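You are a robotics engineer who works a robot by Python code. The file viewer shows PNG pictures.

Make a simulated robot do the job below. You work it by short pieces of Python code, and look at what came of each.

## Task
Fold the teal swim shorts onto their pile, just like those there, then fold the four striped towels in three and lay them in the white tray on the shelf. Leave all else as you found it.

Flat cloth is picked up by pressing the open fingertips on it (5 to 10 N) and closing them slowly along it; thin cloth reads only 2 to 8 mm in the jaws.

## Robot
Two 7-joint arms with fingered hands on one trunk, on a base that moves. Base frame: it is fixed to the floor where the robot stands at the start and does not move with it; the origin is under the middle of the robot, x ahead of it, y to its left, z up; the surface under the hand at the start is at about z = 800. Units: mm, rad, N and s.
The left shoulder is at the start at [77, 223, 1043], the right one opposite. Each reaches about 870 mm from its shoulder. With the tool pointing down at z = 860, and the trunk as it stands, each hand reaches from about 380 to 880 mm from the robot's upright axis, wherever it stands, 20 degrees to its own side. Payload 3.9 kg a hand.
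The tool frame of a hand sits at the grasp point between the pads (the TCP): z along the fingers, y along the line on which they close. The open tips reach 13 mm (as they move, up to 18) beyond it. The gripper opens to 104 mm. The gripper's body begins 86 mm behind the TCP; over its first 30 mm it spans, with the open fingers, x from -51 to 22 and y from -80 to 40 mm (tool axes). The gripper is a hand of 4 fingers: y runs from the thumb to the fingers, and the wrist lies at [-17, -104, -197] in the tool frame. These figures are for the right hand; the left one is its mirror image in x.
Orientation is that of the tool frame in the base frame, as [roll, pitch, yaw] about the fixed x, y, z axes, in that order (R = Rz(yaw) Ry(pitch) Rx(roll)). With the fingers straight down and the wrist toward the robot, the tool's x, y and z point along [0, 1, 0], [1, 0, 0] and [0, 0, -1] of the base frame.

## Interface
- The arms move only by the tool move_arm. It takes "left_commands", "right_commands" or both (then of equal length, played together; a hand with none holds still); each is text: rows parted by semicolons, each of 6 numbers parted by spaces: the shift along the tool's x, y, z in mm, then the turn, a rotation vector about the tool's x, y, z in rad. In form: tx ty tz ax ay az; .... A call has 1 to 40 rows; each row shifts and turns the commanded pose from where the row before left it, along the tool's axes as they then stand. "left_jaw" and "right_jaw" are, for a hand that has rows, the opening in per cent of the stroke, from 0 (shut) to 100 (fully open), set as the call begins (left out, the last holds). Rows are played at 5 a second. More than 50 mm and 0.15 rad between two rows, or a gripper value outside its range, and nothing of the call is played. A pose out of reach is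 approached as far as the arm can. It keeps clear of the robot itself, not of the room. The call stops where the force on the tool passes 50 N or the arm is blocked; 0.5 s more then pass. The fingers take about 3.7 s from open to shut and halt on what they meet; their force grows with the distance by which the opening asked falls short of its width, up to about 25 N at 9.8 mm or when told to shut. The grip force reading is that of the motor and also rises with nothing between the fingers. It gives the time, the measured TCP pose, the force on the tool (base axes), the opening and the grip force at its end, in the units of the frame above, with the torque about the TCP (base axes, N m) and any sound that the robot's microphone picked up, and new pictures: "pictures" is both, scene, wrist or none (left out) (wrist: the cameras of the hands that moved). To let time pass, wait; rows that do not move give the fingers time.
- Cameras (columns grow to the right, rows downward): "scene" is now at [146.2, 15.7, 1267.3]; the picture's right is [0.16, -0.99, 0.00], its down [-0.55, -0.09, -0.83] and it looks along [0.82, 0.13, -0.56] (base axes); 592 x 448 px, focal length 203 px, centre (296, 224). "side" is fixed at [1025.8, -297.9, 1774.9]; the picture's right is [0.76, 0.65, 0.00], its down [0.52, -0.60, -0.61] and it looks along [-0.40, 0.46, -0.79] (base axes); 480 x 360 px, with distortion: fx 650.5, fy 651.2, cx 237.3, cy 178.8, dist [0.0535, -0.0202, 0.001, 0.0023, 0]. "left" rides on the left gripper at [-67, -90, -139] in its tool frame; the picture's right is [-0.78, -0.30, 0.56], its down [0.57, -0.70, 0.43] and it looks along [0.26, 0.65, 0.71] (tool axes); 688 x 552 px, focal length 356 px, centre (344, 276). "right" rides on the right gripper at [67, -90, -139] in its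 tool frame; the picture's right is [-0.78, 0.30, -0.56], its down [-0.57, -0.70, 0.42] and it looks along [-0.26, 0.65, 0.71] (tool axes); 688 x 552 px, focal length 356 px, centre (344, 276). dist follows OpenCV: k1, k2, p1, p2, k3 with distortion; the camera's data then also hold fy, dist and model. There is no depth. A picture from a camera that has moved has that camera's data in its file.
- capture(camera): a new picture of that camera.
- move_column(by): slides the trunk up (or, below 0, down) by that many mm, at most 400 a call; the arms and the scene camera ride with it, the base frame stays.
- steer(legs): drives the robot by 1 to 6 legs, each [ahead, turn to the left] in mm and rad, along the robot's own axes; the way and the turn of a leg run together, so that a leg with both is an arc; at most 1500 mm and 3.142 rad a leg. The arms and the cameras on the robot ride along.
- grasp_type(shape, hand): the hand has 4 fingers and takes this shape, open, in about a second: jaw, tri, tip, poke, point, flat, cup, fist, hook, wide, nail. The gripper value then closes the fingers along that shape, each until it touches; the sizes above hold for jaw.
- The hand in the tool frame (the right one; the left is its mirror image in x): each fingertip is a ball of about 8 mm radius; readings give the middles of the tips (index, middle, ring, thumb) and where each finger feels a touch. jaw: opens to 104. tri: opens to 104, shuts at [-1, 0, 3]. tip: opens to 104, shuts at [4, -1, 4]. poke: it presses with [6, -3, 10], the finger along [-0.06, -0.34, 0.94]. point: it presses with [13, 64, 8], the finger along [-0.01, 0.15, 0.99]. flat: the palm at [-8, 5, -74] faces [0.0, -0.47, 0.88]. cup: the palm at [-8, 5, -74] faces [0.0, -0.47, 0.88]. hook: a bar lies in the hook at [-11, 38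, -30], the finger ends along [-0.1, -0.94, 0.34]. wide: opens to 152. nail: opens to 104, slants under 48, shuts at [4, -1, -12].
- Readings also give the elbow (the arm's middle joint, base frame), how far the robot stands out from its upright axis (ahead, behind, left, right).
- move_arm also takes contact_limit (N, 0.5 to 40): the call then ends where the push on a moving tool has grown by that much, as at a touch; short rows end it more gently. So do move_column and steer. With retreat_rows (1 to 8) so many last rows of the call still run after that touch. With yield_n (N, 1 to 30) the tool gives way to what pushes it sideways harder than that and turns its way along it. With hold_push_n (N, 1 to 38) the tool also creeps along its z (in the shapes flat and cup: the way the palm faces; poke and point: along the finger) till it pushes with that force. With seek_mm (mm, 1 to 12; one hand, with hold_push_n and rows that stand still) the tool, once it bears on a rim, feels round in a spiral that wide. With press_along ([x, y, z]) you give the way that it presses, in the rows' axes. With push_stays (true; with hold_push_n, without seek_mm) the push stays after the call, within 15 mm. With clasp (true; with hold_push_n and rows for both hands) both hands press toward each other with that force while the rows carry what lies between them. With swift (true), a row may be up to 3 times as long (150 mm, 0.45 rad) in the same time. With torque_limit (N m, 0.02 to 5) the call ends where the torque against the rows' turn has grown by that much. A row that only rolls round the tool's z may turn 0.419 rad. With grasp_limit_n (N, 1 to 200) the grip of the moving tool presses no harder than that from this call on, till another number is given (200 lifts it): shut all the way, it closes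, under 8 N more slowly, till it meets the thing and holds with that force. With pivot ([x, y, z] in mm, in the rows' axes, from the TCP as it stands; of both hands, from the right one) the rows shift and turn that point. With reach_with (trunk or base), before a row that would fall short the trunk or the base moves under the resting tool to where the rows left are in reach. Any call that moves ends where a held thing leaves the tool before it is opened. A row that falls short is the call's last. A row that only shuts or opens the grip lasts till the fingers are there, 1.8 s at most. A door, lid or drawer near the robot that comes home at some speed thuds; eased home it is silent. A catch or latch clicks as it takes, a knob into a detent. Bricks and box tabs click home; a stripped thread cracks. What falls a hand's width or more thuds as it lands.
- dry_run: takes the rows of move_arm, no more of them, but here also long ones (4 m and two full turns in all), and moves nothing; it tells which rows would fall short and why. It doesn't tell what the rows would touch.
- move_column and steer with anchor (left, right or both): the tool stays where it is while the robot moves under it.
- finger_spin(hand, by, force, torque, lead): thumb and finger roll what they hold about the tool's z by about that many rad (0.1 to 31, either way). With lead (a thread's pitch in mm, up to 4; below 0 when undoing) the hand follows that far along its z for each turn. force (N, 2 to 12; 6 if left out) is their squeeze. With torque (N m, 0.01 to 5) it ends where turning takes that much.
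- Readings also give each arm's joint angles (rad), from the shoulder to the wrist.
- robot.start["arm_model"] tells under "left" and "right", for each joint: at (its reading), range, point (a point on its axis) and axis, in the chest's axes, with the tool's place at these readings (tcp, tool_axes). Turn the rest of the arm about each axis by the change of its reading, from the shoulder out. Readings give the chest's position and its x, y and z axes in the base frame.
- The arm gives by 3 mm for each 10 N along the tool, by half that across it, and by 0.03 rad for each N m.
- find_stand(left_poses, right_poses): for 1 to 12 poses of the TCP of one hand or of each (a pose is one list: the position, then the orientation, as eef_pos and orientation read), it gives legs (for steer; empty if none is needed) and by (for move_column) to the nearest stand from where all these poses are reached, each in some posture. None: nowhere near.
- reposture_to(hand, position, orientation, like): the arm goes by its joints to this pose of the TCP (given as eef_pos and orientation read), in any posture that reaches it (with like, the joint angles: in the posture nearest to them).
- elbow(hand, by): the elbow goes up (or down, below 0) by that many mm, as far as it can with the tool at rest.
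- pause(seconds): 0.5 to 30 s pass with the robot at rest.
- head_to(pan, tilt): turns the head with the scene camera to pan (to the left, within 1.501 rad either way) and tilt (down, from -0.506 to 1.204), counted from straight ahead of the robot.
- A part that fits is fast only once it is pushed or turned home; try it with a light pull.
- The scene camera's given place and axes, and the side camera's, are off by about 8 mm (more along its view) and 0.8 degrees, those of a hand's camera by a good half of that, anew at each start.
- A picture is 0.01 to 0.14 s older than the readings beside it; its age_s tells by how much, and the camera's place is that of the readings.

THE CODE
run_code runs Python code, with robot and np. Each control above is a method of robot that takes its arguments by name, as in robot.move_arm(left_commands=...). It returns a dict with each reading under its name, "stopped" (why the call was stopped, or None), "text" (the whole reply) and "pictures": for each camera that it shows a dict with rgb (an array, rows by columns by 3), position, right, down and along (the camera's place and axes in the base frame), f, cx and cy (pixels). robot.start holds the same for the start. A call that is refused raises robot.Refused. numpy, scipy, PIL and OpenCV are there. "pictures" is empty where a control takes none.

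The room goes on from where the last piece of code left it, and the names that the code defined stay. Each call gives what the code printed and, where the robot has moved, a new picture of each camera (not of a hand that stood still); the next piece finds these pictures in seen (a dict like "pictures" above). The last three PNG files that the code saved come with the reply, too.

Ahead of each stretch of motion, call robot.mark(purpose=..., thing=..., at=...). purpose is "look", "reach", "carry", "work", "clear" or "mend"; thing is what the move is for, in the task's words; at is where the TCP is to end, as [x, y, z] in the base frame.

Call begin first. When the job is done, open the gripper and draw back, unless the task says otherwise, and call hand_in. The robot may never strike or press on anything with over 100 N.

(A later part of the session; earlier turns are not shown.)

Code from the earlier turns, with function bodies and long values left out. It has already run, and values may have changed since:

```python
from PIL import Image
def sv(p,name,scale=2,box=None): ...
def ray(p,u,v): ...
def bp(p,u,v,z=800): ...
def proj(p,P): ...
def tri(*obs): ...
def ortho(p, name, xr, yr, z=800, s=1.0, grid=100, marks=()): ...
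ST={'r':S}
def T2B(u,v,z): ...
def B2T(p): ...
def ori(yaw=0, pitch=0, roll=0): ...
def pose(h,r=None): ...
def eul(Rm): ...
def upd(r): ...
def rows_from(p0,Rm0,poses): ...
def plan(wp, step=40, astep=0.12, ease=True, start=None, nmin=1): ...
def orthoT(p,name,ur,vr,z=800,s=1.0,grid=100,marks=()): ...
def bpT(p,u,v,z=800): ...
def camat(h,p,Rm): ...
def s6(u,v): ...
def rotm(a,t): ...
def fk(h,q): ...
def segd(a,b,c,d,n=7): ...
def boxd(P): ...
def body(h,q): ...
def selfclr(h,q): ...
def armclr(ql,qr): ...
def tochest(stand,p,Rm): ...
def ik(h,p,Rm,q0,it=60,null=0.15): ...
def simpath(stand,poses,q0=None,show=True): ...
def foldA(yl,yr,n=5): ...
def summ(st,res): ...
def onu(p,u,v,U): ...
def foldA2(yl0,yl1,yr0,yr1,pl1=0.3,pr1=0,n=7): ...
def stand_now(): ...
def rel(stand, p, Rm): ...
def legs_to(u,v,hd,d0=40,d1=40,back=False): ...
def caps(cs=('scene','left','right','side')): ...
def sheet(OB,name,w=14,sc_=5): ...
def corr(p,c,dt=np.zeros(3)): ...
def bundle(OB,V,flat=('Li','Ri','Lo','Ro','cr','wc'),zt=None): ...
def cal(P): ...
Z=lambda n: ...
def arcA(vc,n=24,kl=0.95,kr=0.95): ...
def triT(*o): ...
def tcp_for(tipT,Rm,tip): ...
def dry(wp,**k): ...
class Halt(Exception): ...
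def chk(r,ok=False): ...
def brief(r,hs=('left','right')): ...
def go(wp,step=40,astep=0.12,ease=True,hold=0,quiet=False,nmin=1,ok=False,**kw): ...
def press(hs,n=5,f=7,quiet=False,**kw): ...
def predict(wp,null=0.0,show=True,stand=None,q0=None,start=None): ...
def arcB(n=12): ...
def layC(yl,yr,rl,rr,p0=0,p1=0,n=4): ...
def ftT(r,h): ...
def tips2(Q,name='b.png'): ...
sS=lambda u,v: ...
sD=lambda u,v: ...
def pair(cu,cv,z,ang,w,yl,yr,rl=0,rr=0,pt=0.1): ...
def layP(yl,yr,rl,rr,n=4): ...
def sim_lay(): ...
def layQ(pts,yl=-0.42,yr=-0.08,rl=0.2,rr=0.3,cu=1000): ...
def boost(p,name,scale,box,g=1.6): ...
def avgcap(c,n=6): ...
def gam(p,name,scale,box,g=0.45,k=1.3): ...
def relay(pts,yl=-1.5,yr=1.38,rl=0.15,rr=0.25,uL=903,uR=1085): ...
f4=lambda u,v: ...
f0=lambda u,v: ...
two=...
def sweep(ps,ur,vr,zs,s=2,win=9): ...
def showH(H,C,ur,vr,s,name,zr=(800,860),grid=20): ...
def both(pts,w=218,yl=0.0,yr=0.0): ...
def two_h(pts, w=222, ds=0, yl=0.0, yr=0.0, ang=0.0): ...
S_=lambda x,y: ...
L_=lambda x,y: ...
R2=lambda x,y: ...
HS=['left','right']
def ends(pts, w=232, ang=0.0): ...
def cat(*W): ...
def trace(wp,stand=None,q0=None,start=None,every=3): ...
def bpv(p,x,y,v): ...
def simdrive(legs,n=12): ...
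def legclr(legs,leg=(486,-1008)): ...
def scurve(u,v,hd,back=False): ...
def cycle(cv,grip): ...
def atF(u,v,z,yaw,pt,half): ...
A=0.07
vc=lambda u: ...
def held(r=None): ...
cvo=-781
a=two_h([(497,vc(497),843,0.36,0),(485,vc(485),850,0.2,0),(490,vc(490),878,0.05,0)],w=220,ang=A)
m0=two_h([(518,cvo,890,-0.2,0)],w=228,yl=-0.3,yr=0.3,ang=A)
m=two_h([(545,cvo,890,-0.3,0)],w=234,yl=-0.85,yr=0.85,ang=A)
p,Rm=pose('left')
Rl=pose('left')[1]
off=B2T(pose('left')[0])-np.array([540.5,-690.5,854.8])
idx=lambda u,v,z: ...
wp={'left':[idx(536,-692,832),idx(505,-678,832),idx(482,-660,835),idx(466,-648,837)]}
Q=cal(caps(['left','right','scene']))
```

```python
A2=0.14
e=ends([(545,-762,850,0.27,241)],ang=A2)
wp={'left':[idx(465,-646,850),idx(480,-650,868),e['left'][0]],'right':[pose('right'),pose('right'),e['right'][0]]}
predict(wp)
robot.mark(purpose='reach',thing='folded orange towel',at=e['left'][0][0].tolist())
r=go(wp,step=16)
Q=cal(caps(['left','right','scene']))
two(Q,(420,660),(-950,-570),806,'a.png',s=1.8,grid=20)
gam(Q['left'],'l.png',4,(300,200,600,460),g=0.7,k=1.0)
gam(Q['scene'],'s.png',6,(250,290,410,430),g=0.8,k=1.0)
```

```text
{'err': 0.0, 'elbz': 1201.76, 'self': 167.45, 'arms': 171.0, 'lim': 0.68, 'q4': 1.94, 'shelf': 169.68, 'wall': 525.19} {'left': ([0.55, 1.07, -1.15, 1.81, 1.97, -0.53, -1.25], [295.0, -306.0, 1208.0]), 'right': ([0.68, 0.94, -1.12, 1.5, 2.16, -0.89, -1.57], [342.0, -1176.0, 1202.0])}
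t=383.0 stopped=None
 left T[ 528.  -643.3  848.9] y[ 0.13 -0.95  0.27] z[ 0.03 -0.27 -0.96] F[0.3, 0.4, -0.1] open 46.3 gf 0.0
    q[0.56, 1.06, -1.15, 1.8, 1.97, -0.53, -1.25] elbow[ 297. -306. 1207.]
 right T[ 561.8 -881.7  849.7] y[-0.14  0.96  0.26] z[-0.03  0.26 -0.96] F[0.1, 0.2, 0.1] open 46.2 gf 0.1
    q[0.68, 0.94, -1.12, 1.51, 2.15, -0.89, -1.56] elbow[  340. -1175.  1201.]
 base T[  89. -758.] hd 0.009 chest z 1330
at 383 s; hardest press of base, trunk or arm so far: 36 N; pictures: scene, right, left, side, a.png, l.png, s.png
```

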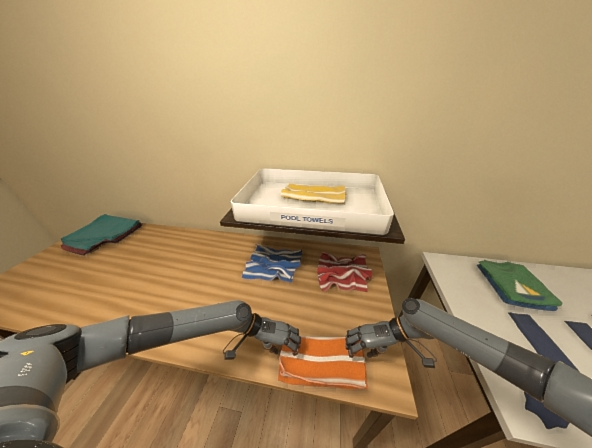

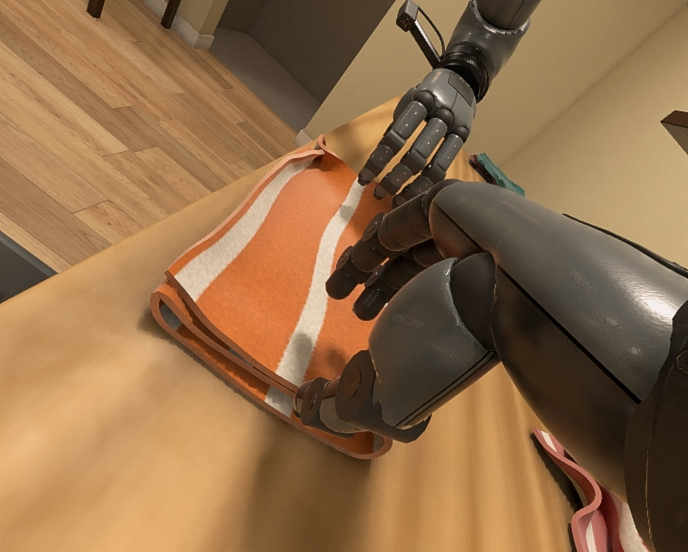

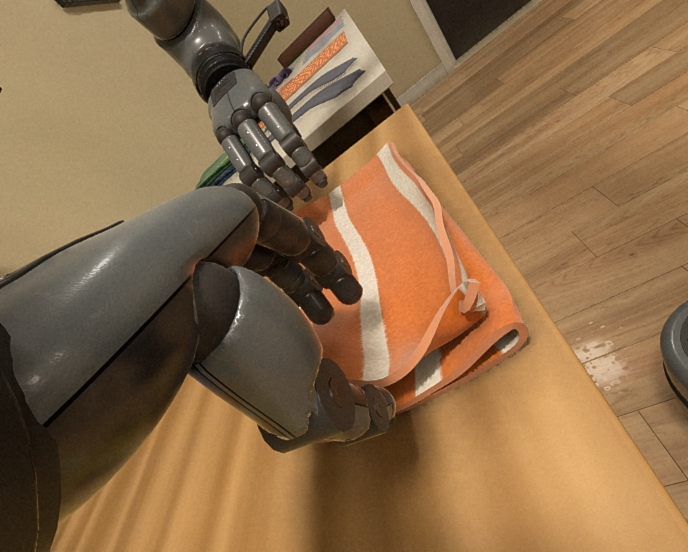

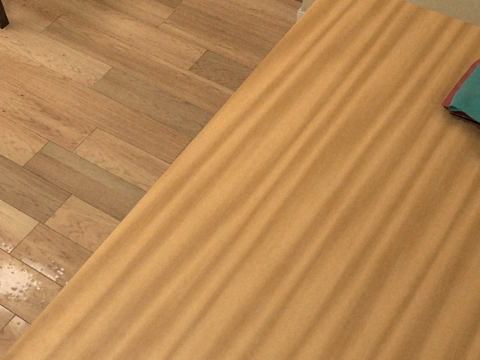

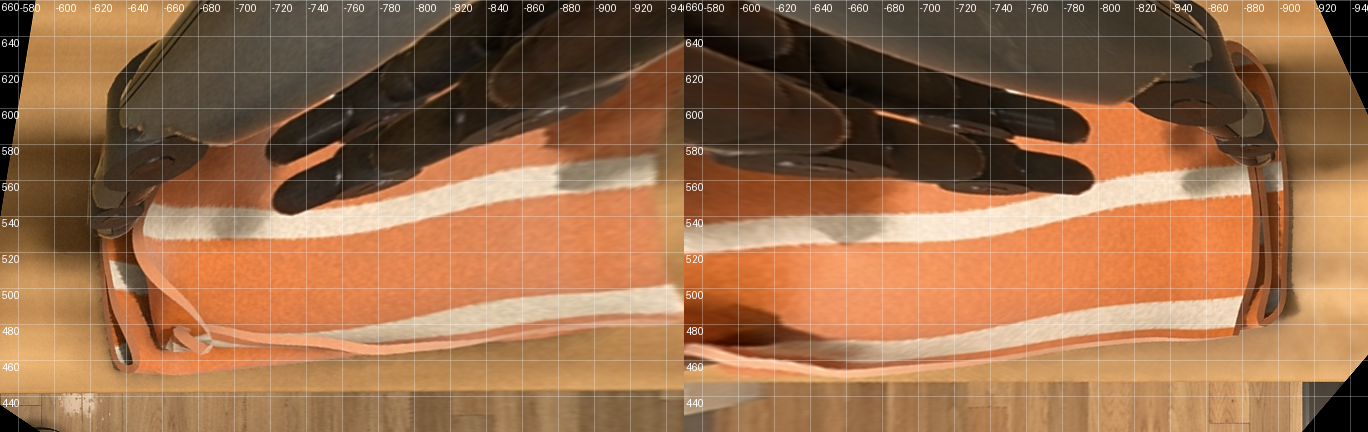

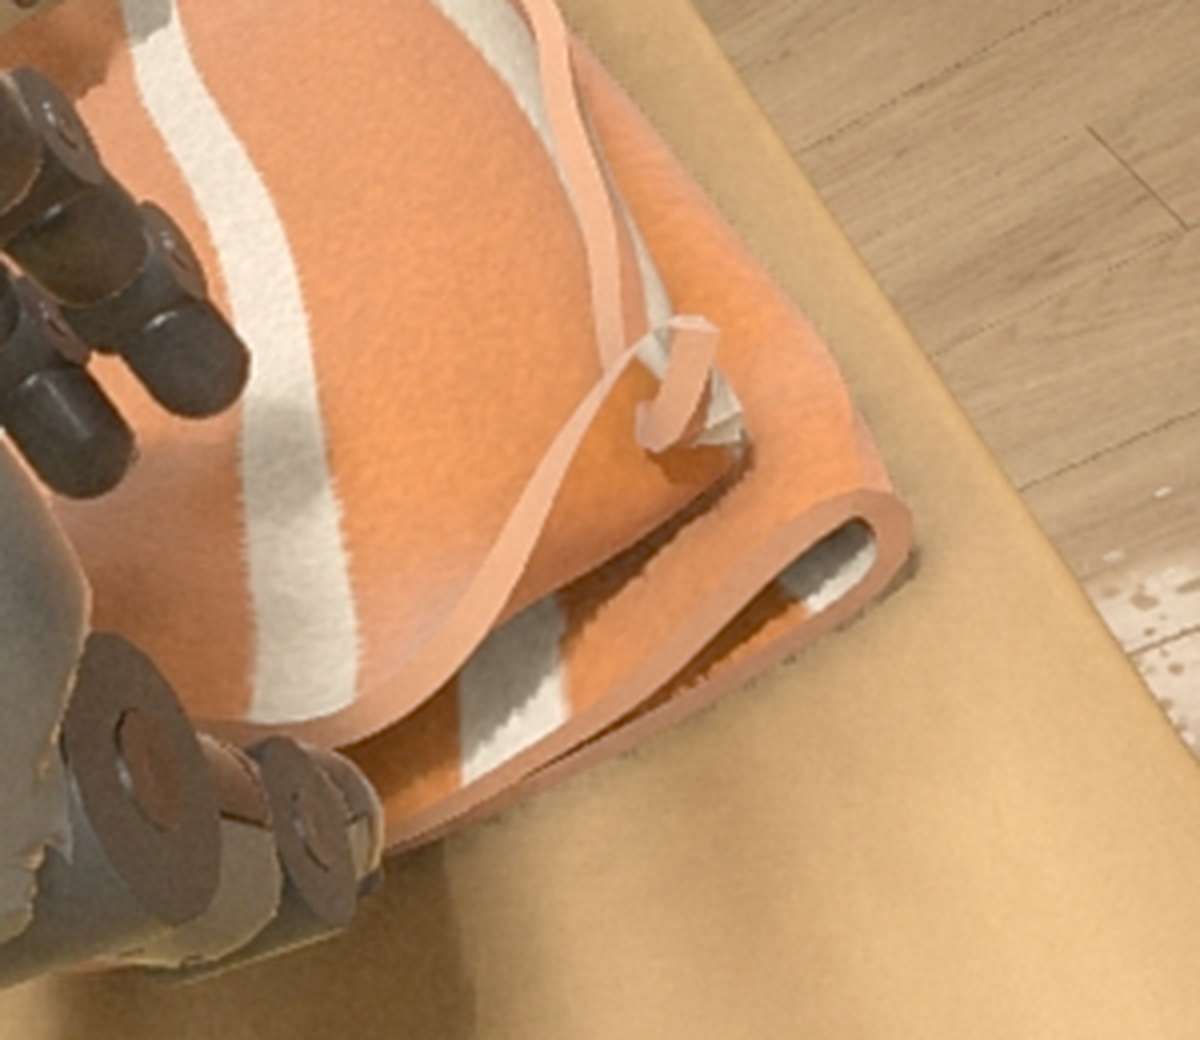

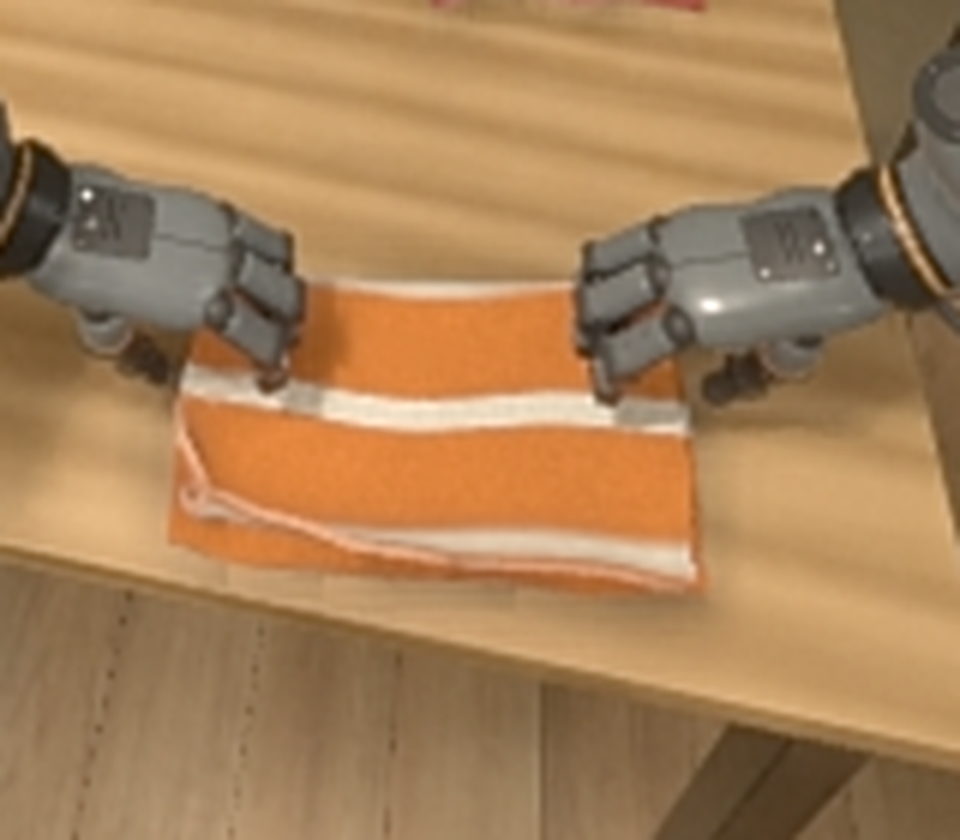

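```python
print(triT((Q['left'],467,306),(Q['scene'],282,372.5),(Q['right'],322,137)))
print(triT((Q['left'],486,311),(Q['scene'],282.5,375.5)))
print(triT((Q['left'],527,333),(Q['scene'],278.5,380.3)))
gam(Q['right'],'r.png',12,(270,115,370,195),g=0.7,k=1.0)
gam(Q['left'],'l.png',12,(420,250,520,345),g=0.7,k=1.0)
```

```text
[ 468. -644.  839.] [array([-3.4, -7.8]), array([-1.1,  0.8]), array([0.8, 3.5])]
[ 468.39575335 -643.77376551  839.48429088]
[ 467. -647.  822.] [array([-5.4,  0.7]), array([-0.3,  0.9])]
[ 466.68189016 -647.48397418  822.33428103]
[ 456. -636.  810.] [array([-6.2,  0.3]), array([-0.4,  0.9])]
[ 456.26331324 -636.41933622  810.16633336]
at 383 s; hardest press of base, trunk or arm so far: 36 N; pictures: r.png, l.png
```

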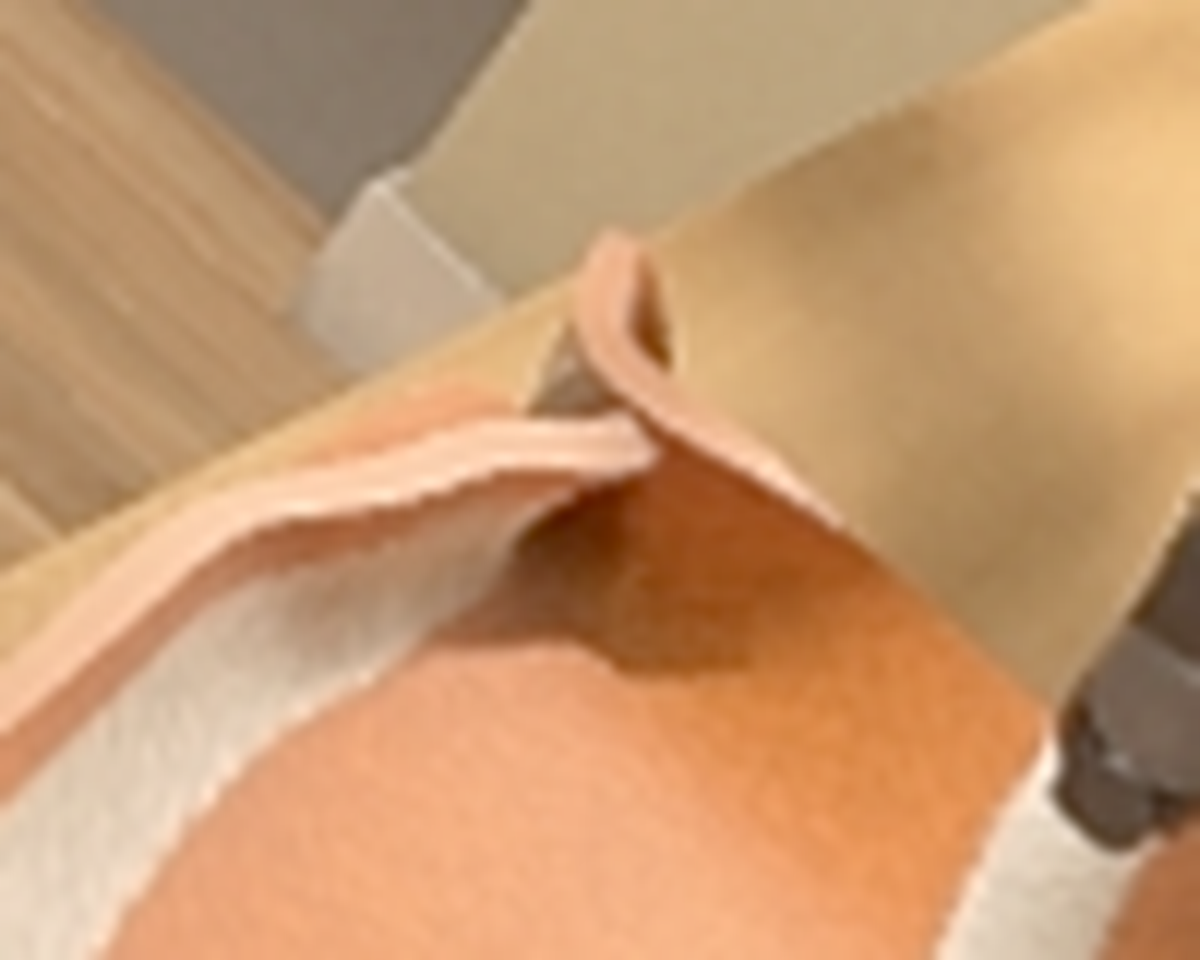

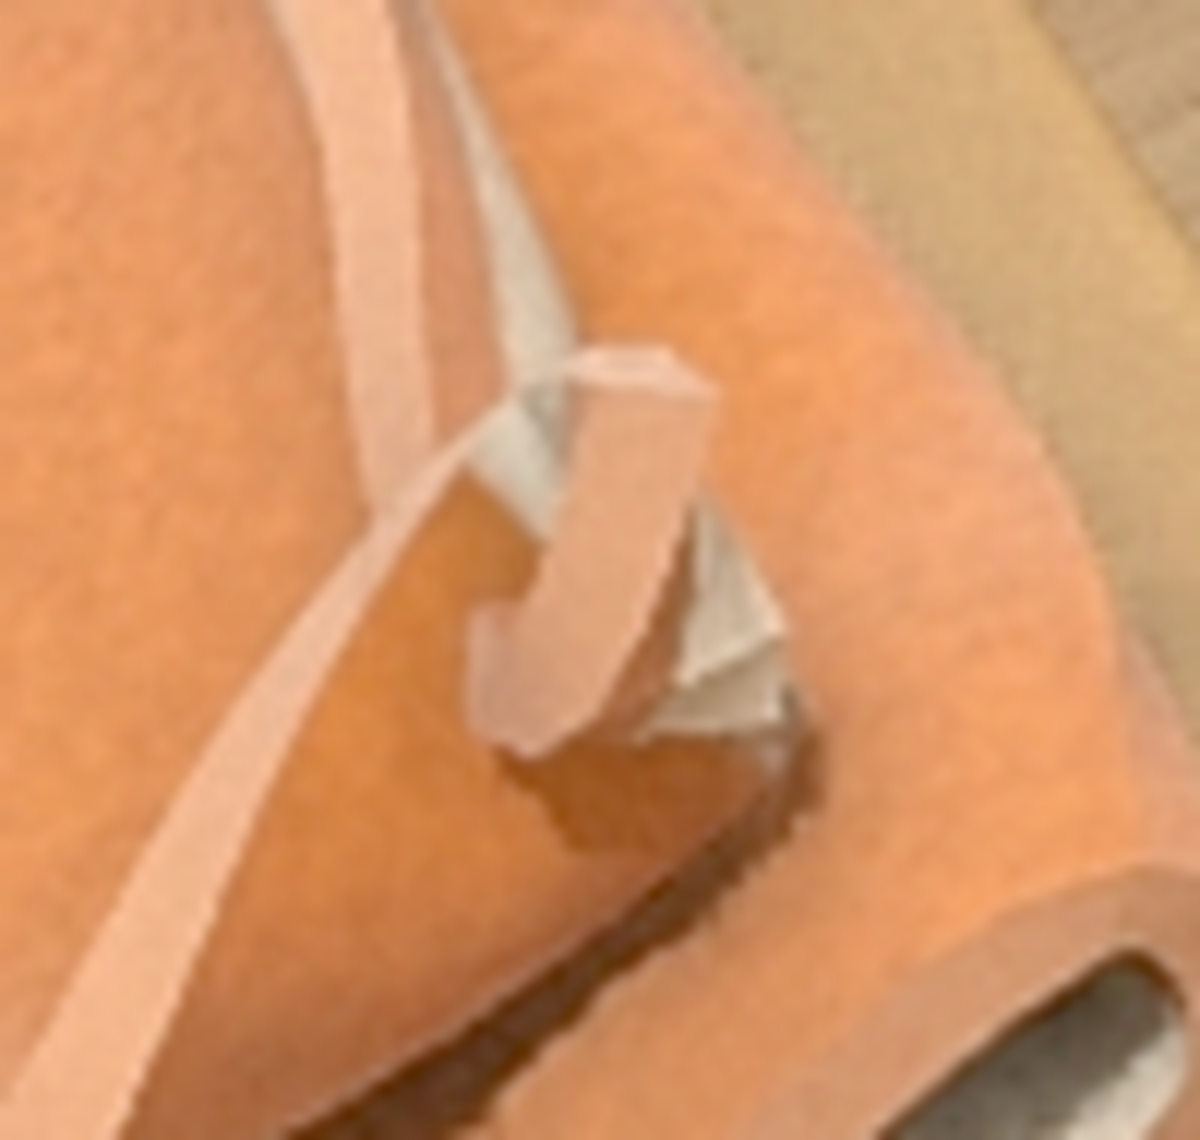

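```python
Q=cal(caps(['scene','left','right','side']))
brief(ST['r'])
two(Q,(420,680),(-960,-560),812,'a.png',s=2,grid=20)
gam(Q['scene'],'b.png',2,(0,0,592,448),g=0.7,k=1.1)
I=Image.new('RGB',(1376,552));I.paste(Image.fromarray(Q['left']['rgb']),(0,0));I.paste(Image.fromarray(Q['right']['rgb']),(688,0));I.save('c.png')
```

```text
t=383.0 stopped=None
 left T[ 528.  -643.3  848.9] y[ 0.13 -0.95  0.27] z[ 0.03 -0.27 -0.96] F[0.3, 0.4, -0.1] open 46.3 gf 0.0
    q[0.56, 1.06, -1.15, 1.8, 1.97, -0.53, -1.25] elbow[ 297. -306. 1207.]
 right T[ 561.8 -881.7  849.7] y[-0.14  0.96  0.26] z[-0.03  0.26 -0.96] F[0.1, 0.2, 0.1] open 46.2 gf 0.1
    q[0.68, 0.94, -1.12, 1.51, 2.15, -0.89, -1.56] elbow[  340. -1175.  1201.]
 base T[  89. -758.] hd 0.009 chest z 1330
at 383 s; hardest press of base, trunk or arm so far: 36 N; pictures: a.png, b.png, c.png
```

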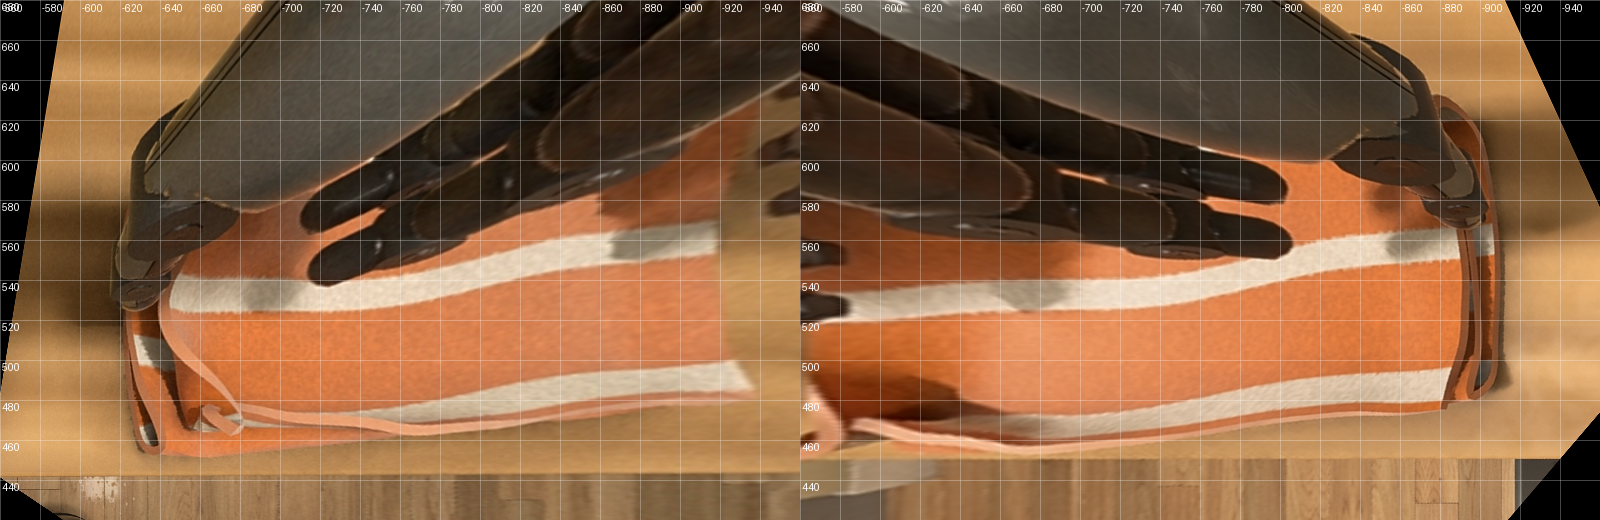

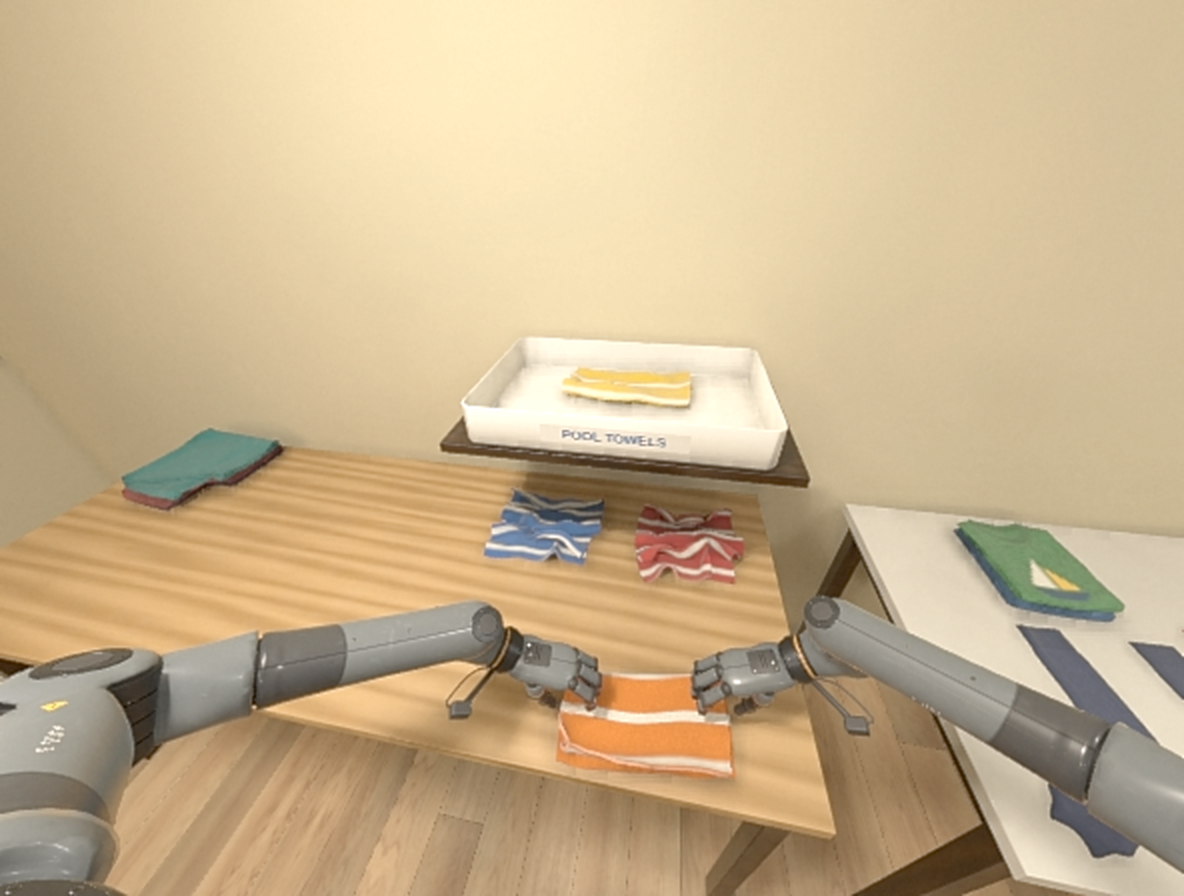

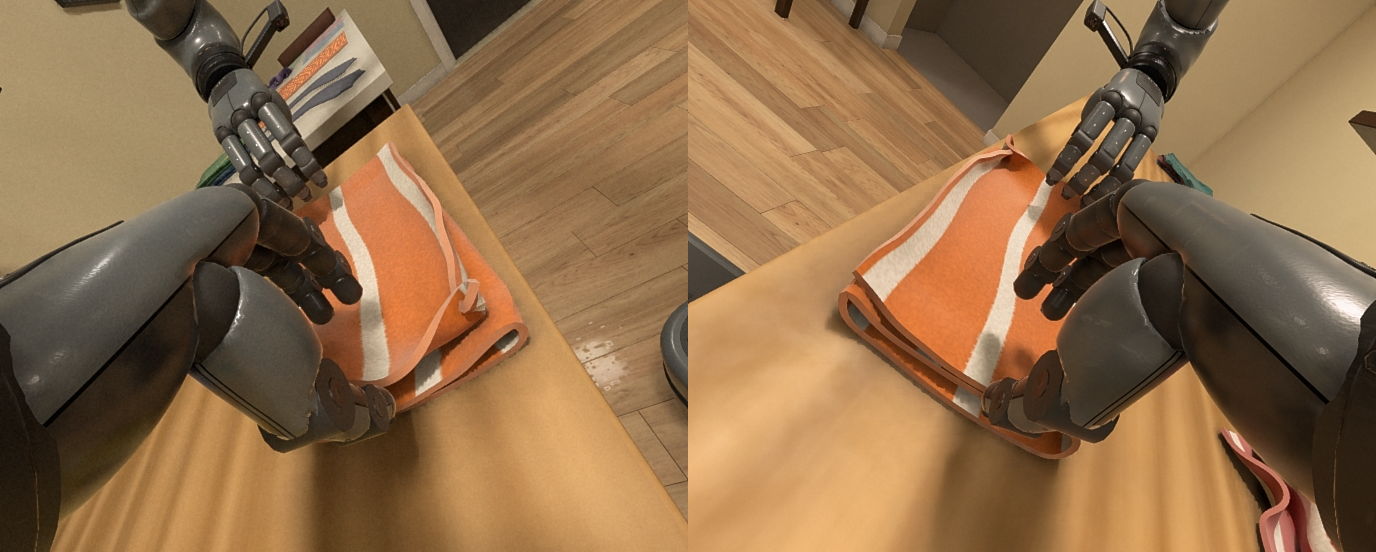

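```python
sv(Q['left'],'a.png',6,(340,230,550,430))
sv(Q['right'],'b.png',8,(250,110,390,220))
sv(Q['side'],'c.png',2.5,(0,0,480,360))
print(ST['r']['left_fingertips'],ST['r']['right_fingertips'])
for h in HS:
    p,Rm=pose(h); print(h,[B2T(p+Rm@np.array(t)).round() .tolist() for t in ST['r'][h+'_fingertips']])
```

```text
[[-10.0, 30.7, 4.2], [11.0, 31.2, 4.1], [32.1, 30.4, 0.1], [0.1, -32.4, 3.1]] [[10.5, 31.2, 4.1], [-11.7, 31.3, 3.3], [-31.4, 31.5, 0.5], [0.1, -32.1, 3.8]]
left [[522.0, -675.0, 853.0], [543.0, -673.0, 853.0], [564.0, -668.0, 857.0], [524.0, -613.0, 837.0]]
right [[547.0, -852.0, 854.0], [569.0, -849.0, 855.0], [589.0, -847.0, 858.0], [566.0, -911.0, 838.0]]
at 383 s; hardest press of base, trunk or arm so far: 36 N; pictures: a.png, b.png, c.png
```

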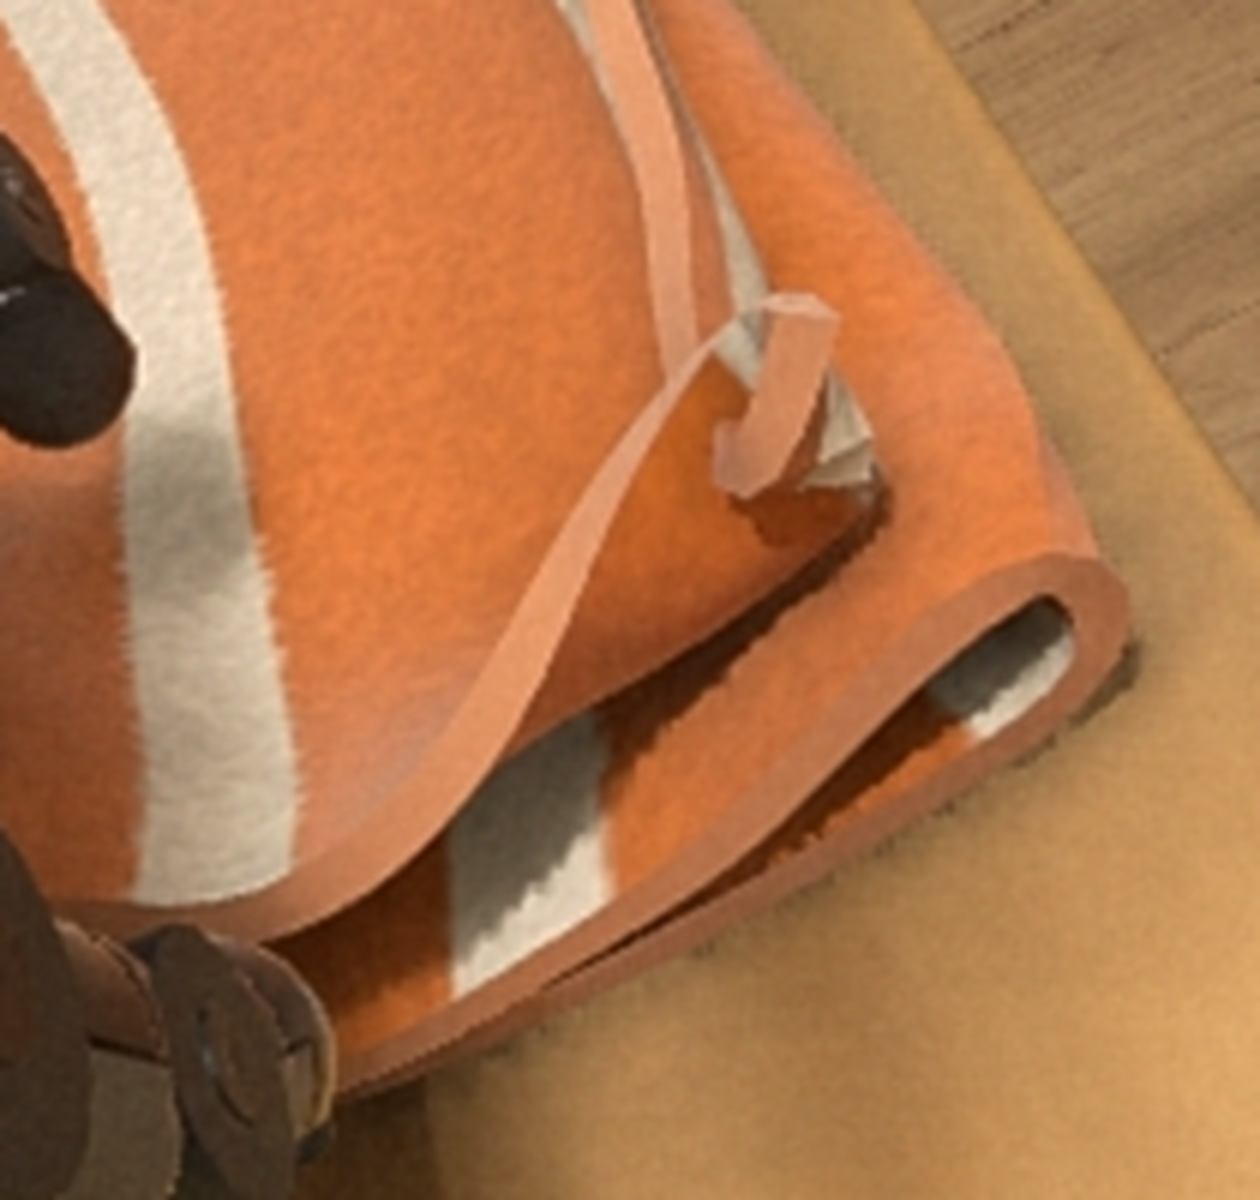

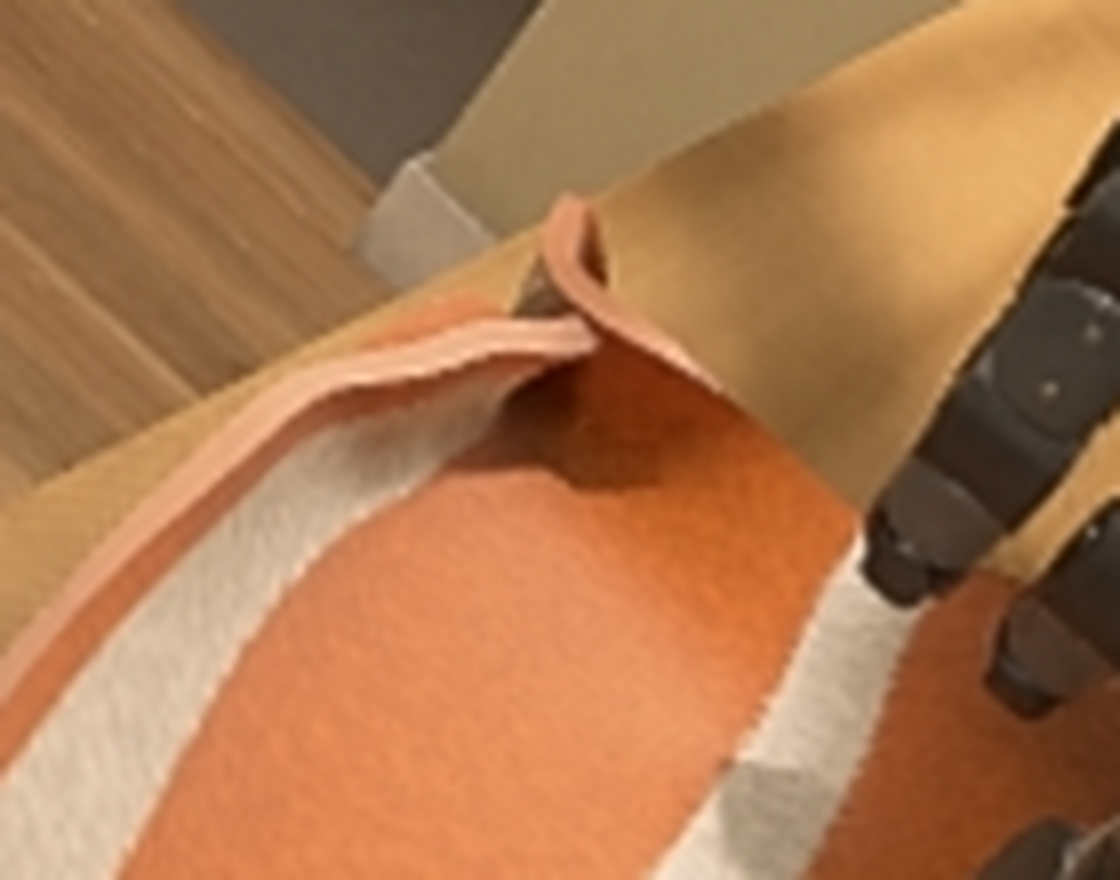

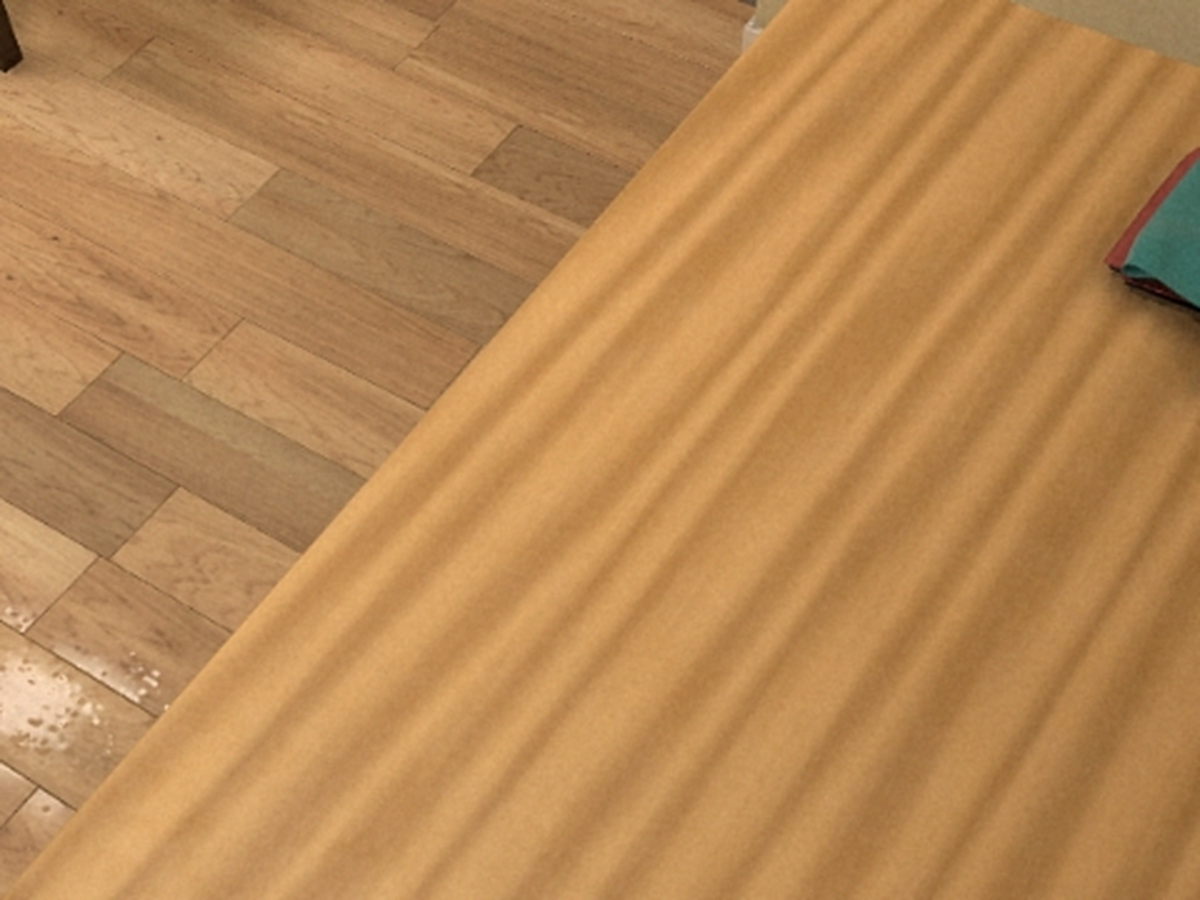

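```python
robot.mark(purpose='reach',thing='orange striped towel',at=T2B(530,-644,822).round().tolist())
r=go(ends([(547,-765,840,0.27,246),(547,-765,829,0.27,246)],ang=0.14),step=12)
r=press(HS,5,5)
Q=cal(caps(['left','right'])); tips2(Q,'b.png')
for h in HS:
    p,Rm=pose(h); print(h,[B2T(p+Rm@np.array(t)).round() .tolist() for t in ST['r'][h+'_fingertips']])
print({k:v for k,v in r.items() if 'touch' in k})
```

```text
t=383.9 stopped=None
 left T[ 529.9 -643.3  829.7] y[ 0.14 -0.95  0.27] z[ 0.04 -0.26 -0.96] F[0.3, 0.3, 0.3] open 46.3 gf 0.1
    q[0.55, 1.02, -1.16, 1.74, 2.0, -0.52, -1.31] elbow[ 299. -313. 1197.]
 right T[ 564.6 -886.8  829.1] y[-0.14  0.95  0.27] z[-0.03  0.26 -0.96] F[-0.1, 0.2, 0.1] open 46.2 gf 0.1
    q[0.66, 0.88, -1.11, 1.41, 2.15, -0.92, -1.62] elbow[  340. -1166.  1189.]
 base T[  89. -758.] hd 0.009 chest z 1330
t=385.4 stopped=None
 left T[ 530.1 -644.8  823.5] y[ 0.14 -0.95  0.27] z[ 0.04 -0.26 -0.96] F[0.3, 0.8, 4.9] open 46.3 gf 0.0
    q[0.55, 1.0, -1.16, 1.71, 2.0, -0.53, -1.31] elbow[ 300. -317. 1192.]
 right T[ 563.9 -884.6  822.8] y[-0.13  0.96  0.26] z[-0.03  0.26 -0.97] F[-0.1, -0.7, 5.0] open 46.2 gf 0.1
    q[0.65, 0.86, -1.11, 1.39, 2.14, -0.92, -1.63] elbow[  342. -1162.  1185.]
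 base T[  89. -758.] hd 0.009 chest z 1330
   left_mean force : [0.63, 0.29, 1.67]
   left_touch : [None, None, None, [-4.0, -36.4, 12.8]]
   right_mean force : [0.02, -0.08, 1.92]
   right_touch : [None, None, None, [3.6, -35.4, 12.8]]
left [[525.0, -677.0, 828.0], [545.0, -674.0, 828.0], [566.0, -669.0, 831.0], [526.0, -615.0, 812.0]]
right [[549.0, -855.0, 827.0], [571.0, -852.0, 828.0], [591.0, -850.0, 831.0], [568.0, -914.0, 811.0]]
{'left_touch': [None, None, None, [-4.0, -36.4, 12.8]], 'right_touch': [None, None, None, [3.6, -35.4, 12.8]]}
at 385 s; hardest press of base, trunk or arm so far: 36 N; pictures: scene, right, left, side, b.png
```

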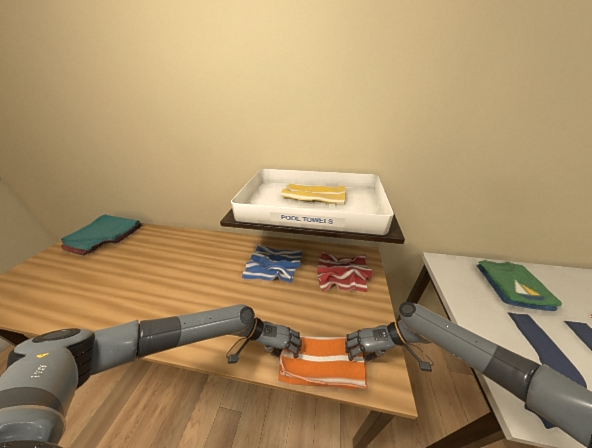

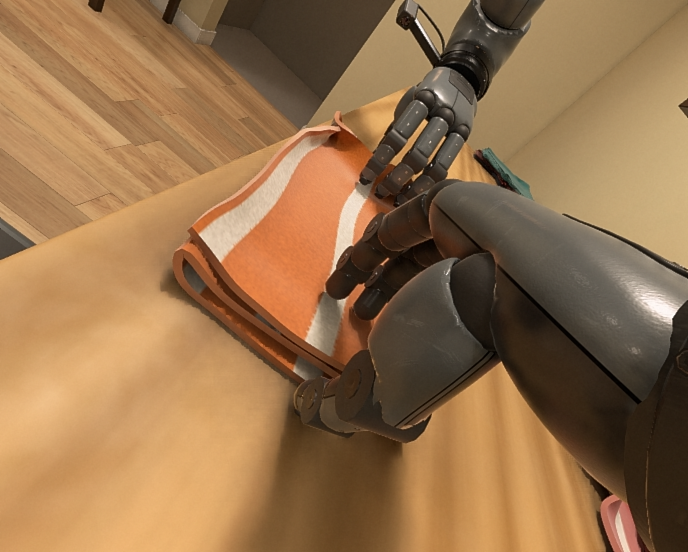

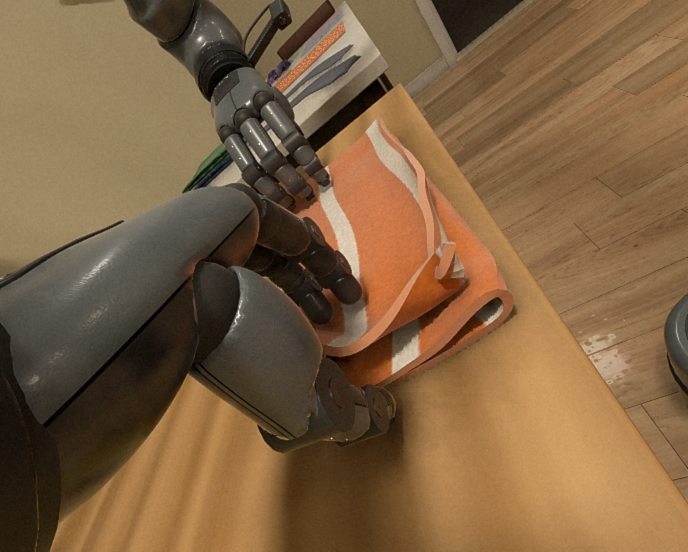

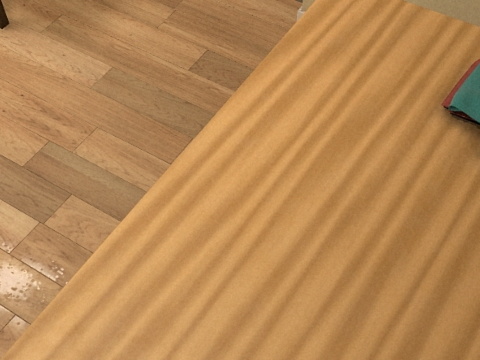

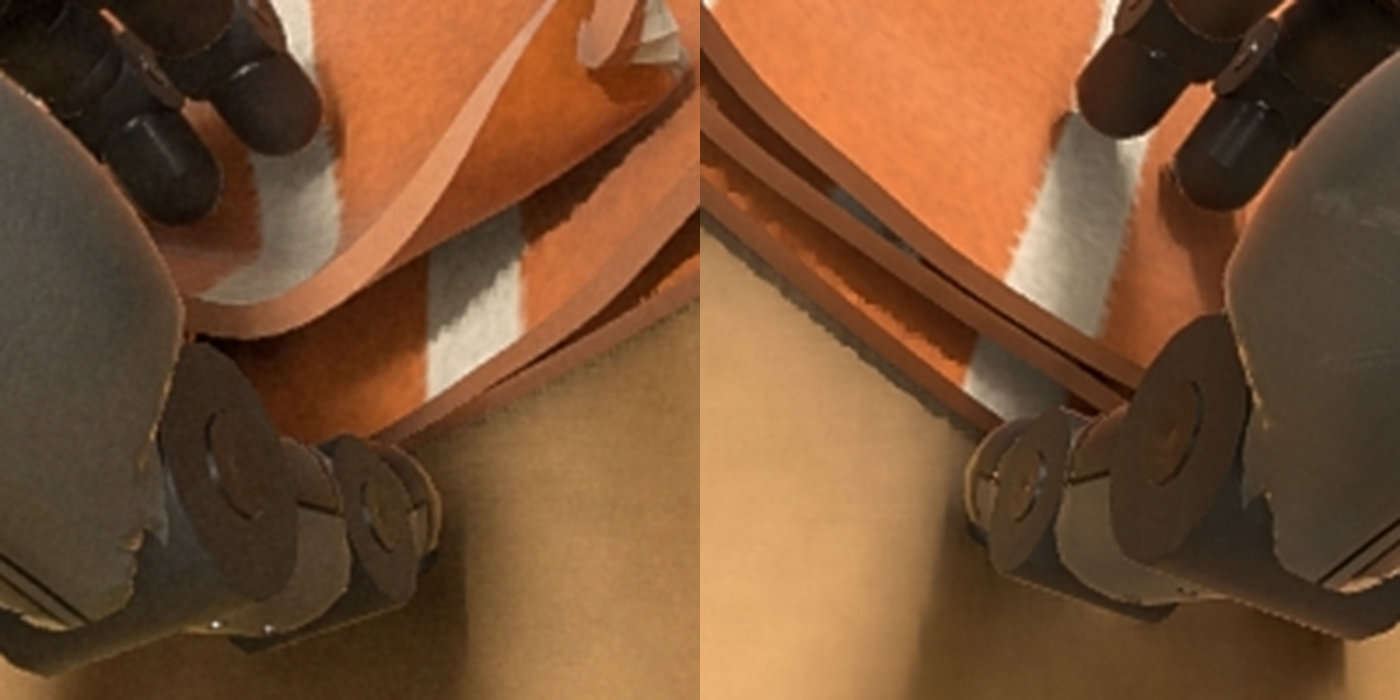

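```python
rows='; '.join(['0 2.22 1.36 0 0 0']*7+['0 0 0 0 0 0']*2)
r=chk(robot.move_arm(left_commands=rows,right_commands=rows,left_jaw=0,right_jaw=0)); brief(r); print(held())
Q=cal(caps(['left','right'])); tips2(Q,'b.png')
```

```text
t=387.7 stopped=None
 left T[ 532.1 -663.9  821.8] y[ 0.13 -0.95  0.27] z[ 0.04 -0.27 -0.96] F[1.9, -1.3, 9.9] open 6.6 gf 17.1
    q[0.56, 0.96, -1.18, 1.7, 1.96, -0.5, -1.28] elbow[ 307. -326. 1186.]
 right T[ 561.8 -866.1  822.2] y[-0.13  0.95  0.27] z[-0.03  0.26 -0.96] F[-0.8, -1.4, 13.4] open 8.5 gf 22.0
    q[0.66, 0.83, -1.12, 1.4, 2.12, -0.89, -1.6] elbow[  345. -1154.  1180.]
 base T[  89. -758.] hd 0.009 chest z 1330
   left_mean force : [1.71, -0.2, 9.42]
   right_mean force : [-0.43, -1.64, 13.61]
   right_touch : [None, None, None, [2.8, -28.9, 13.7]]
{'left': 29.9, 'right': 34.5}
at 388 s; hardest press of base, trunk or arm so far: 36 N; pictures: scene, right, left, side, b.png
```

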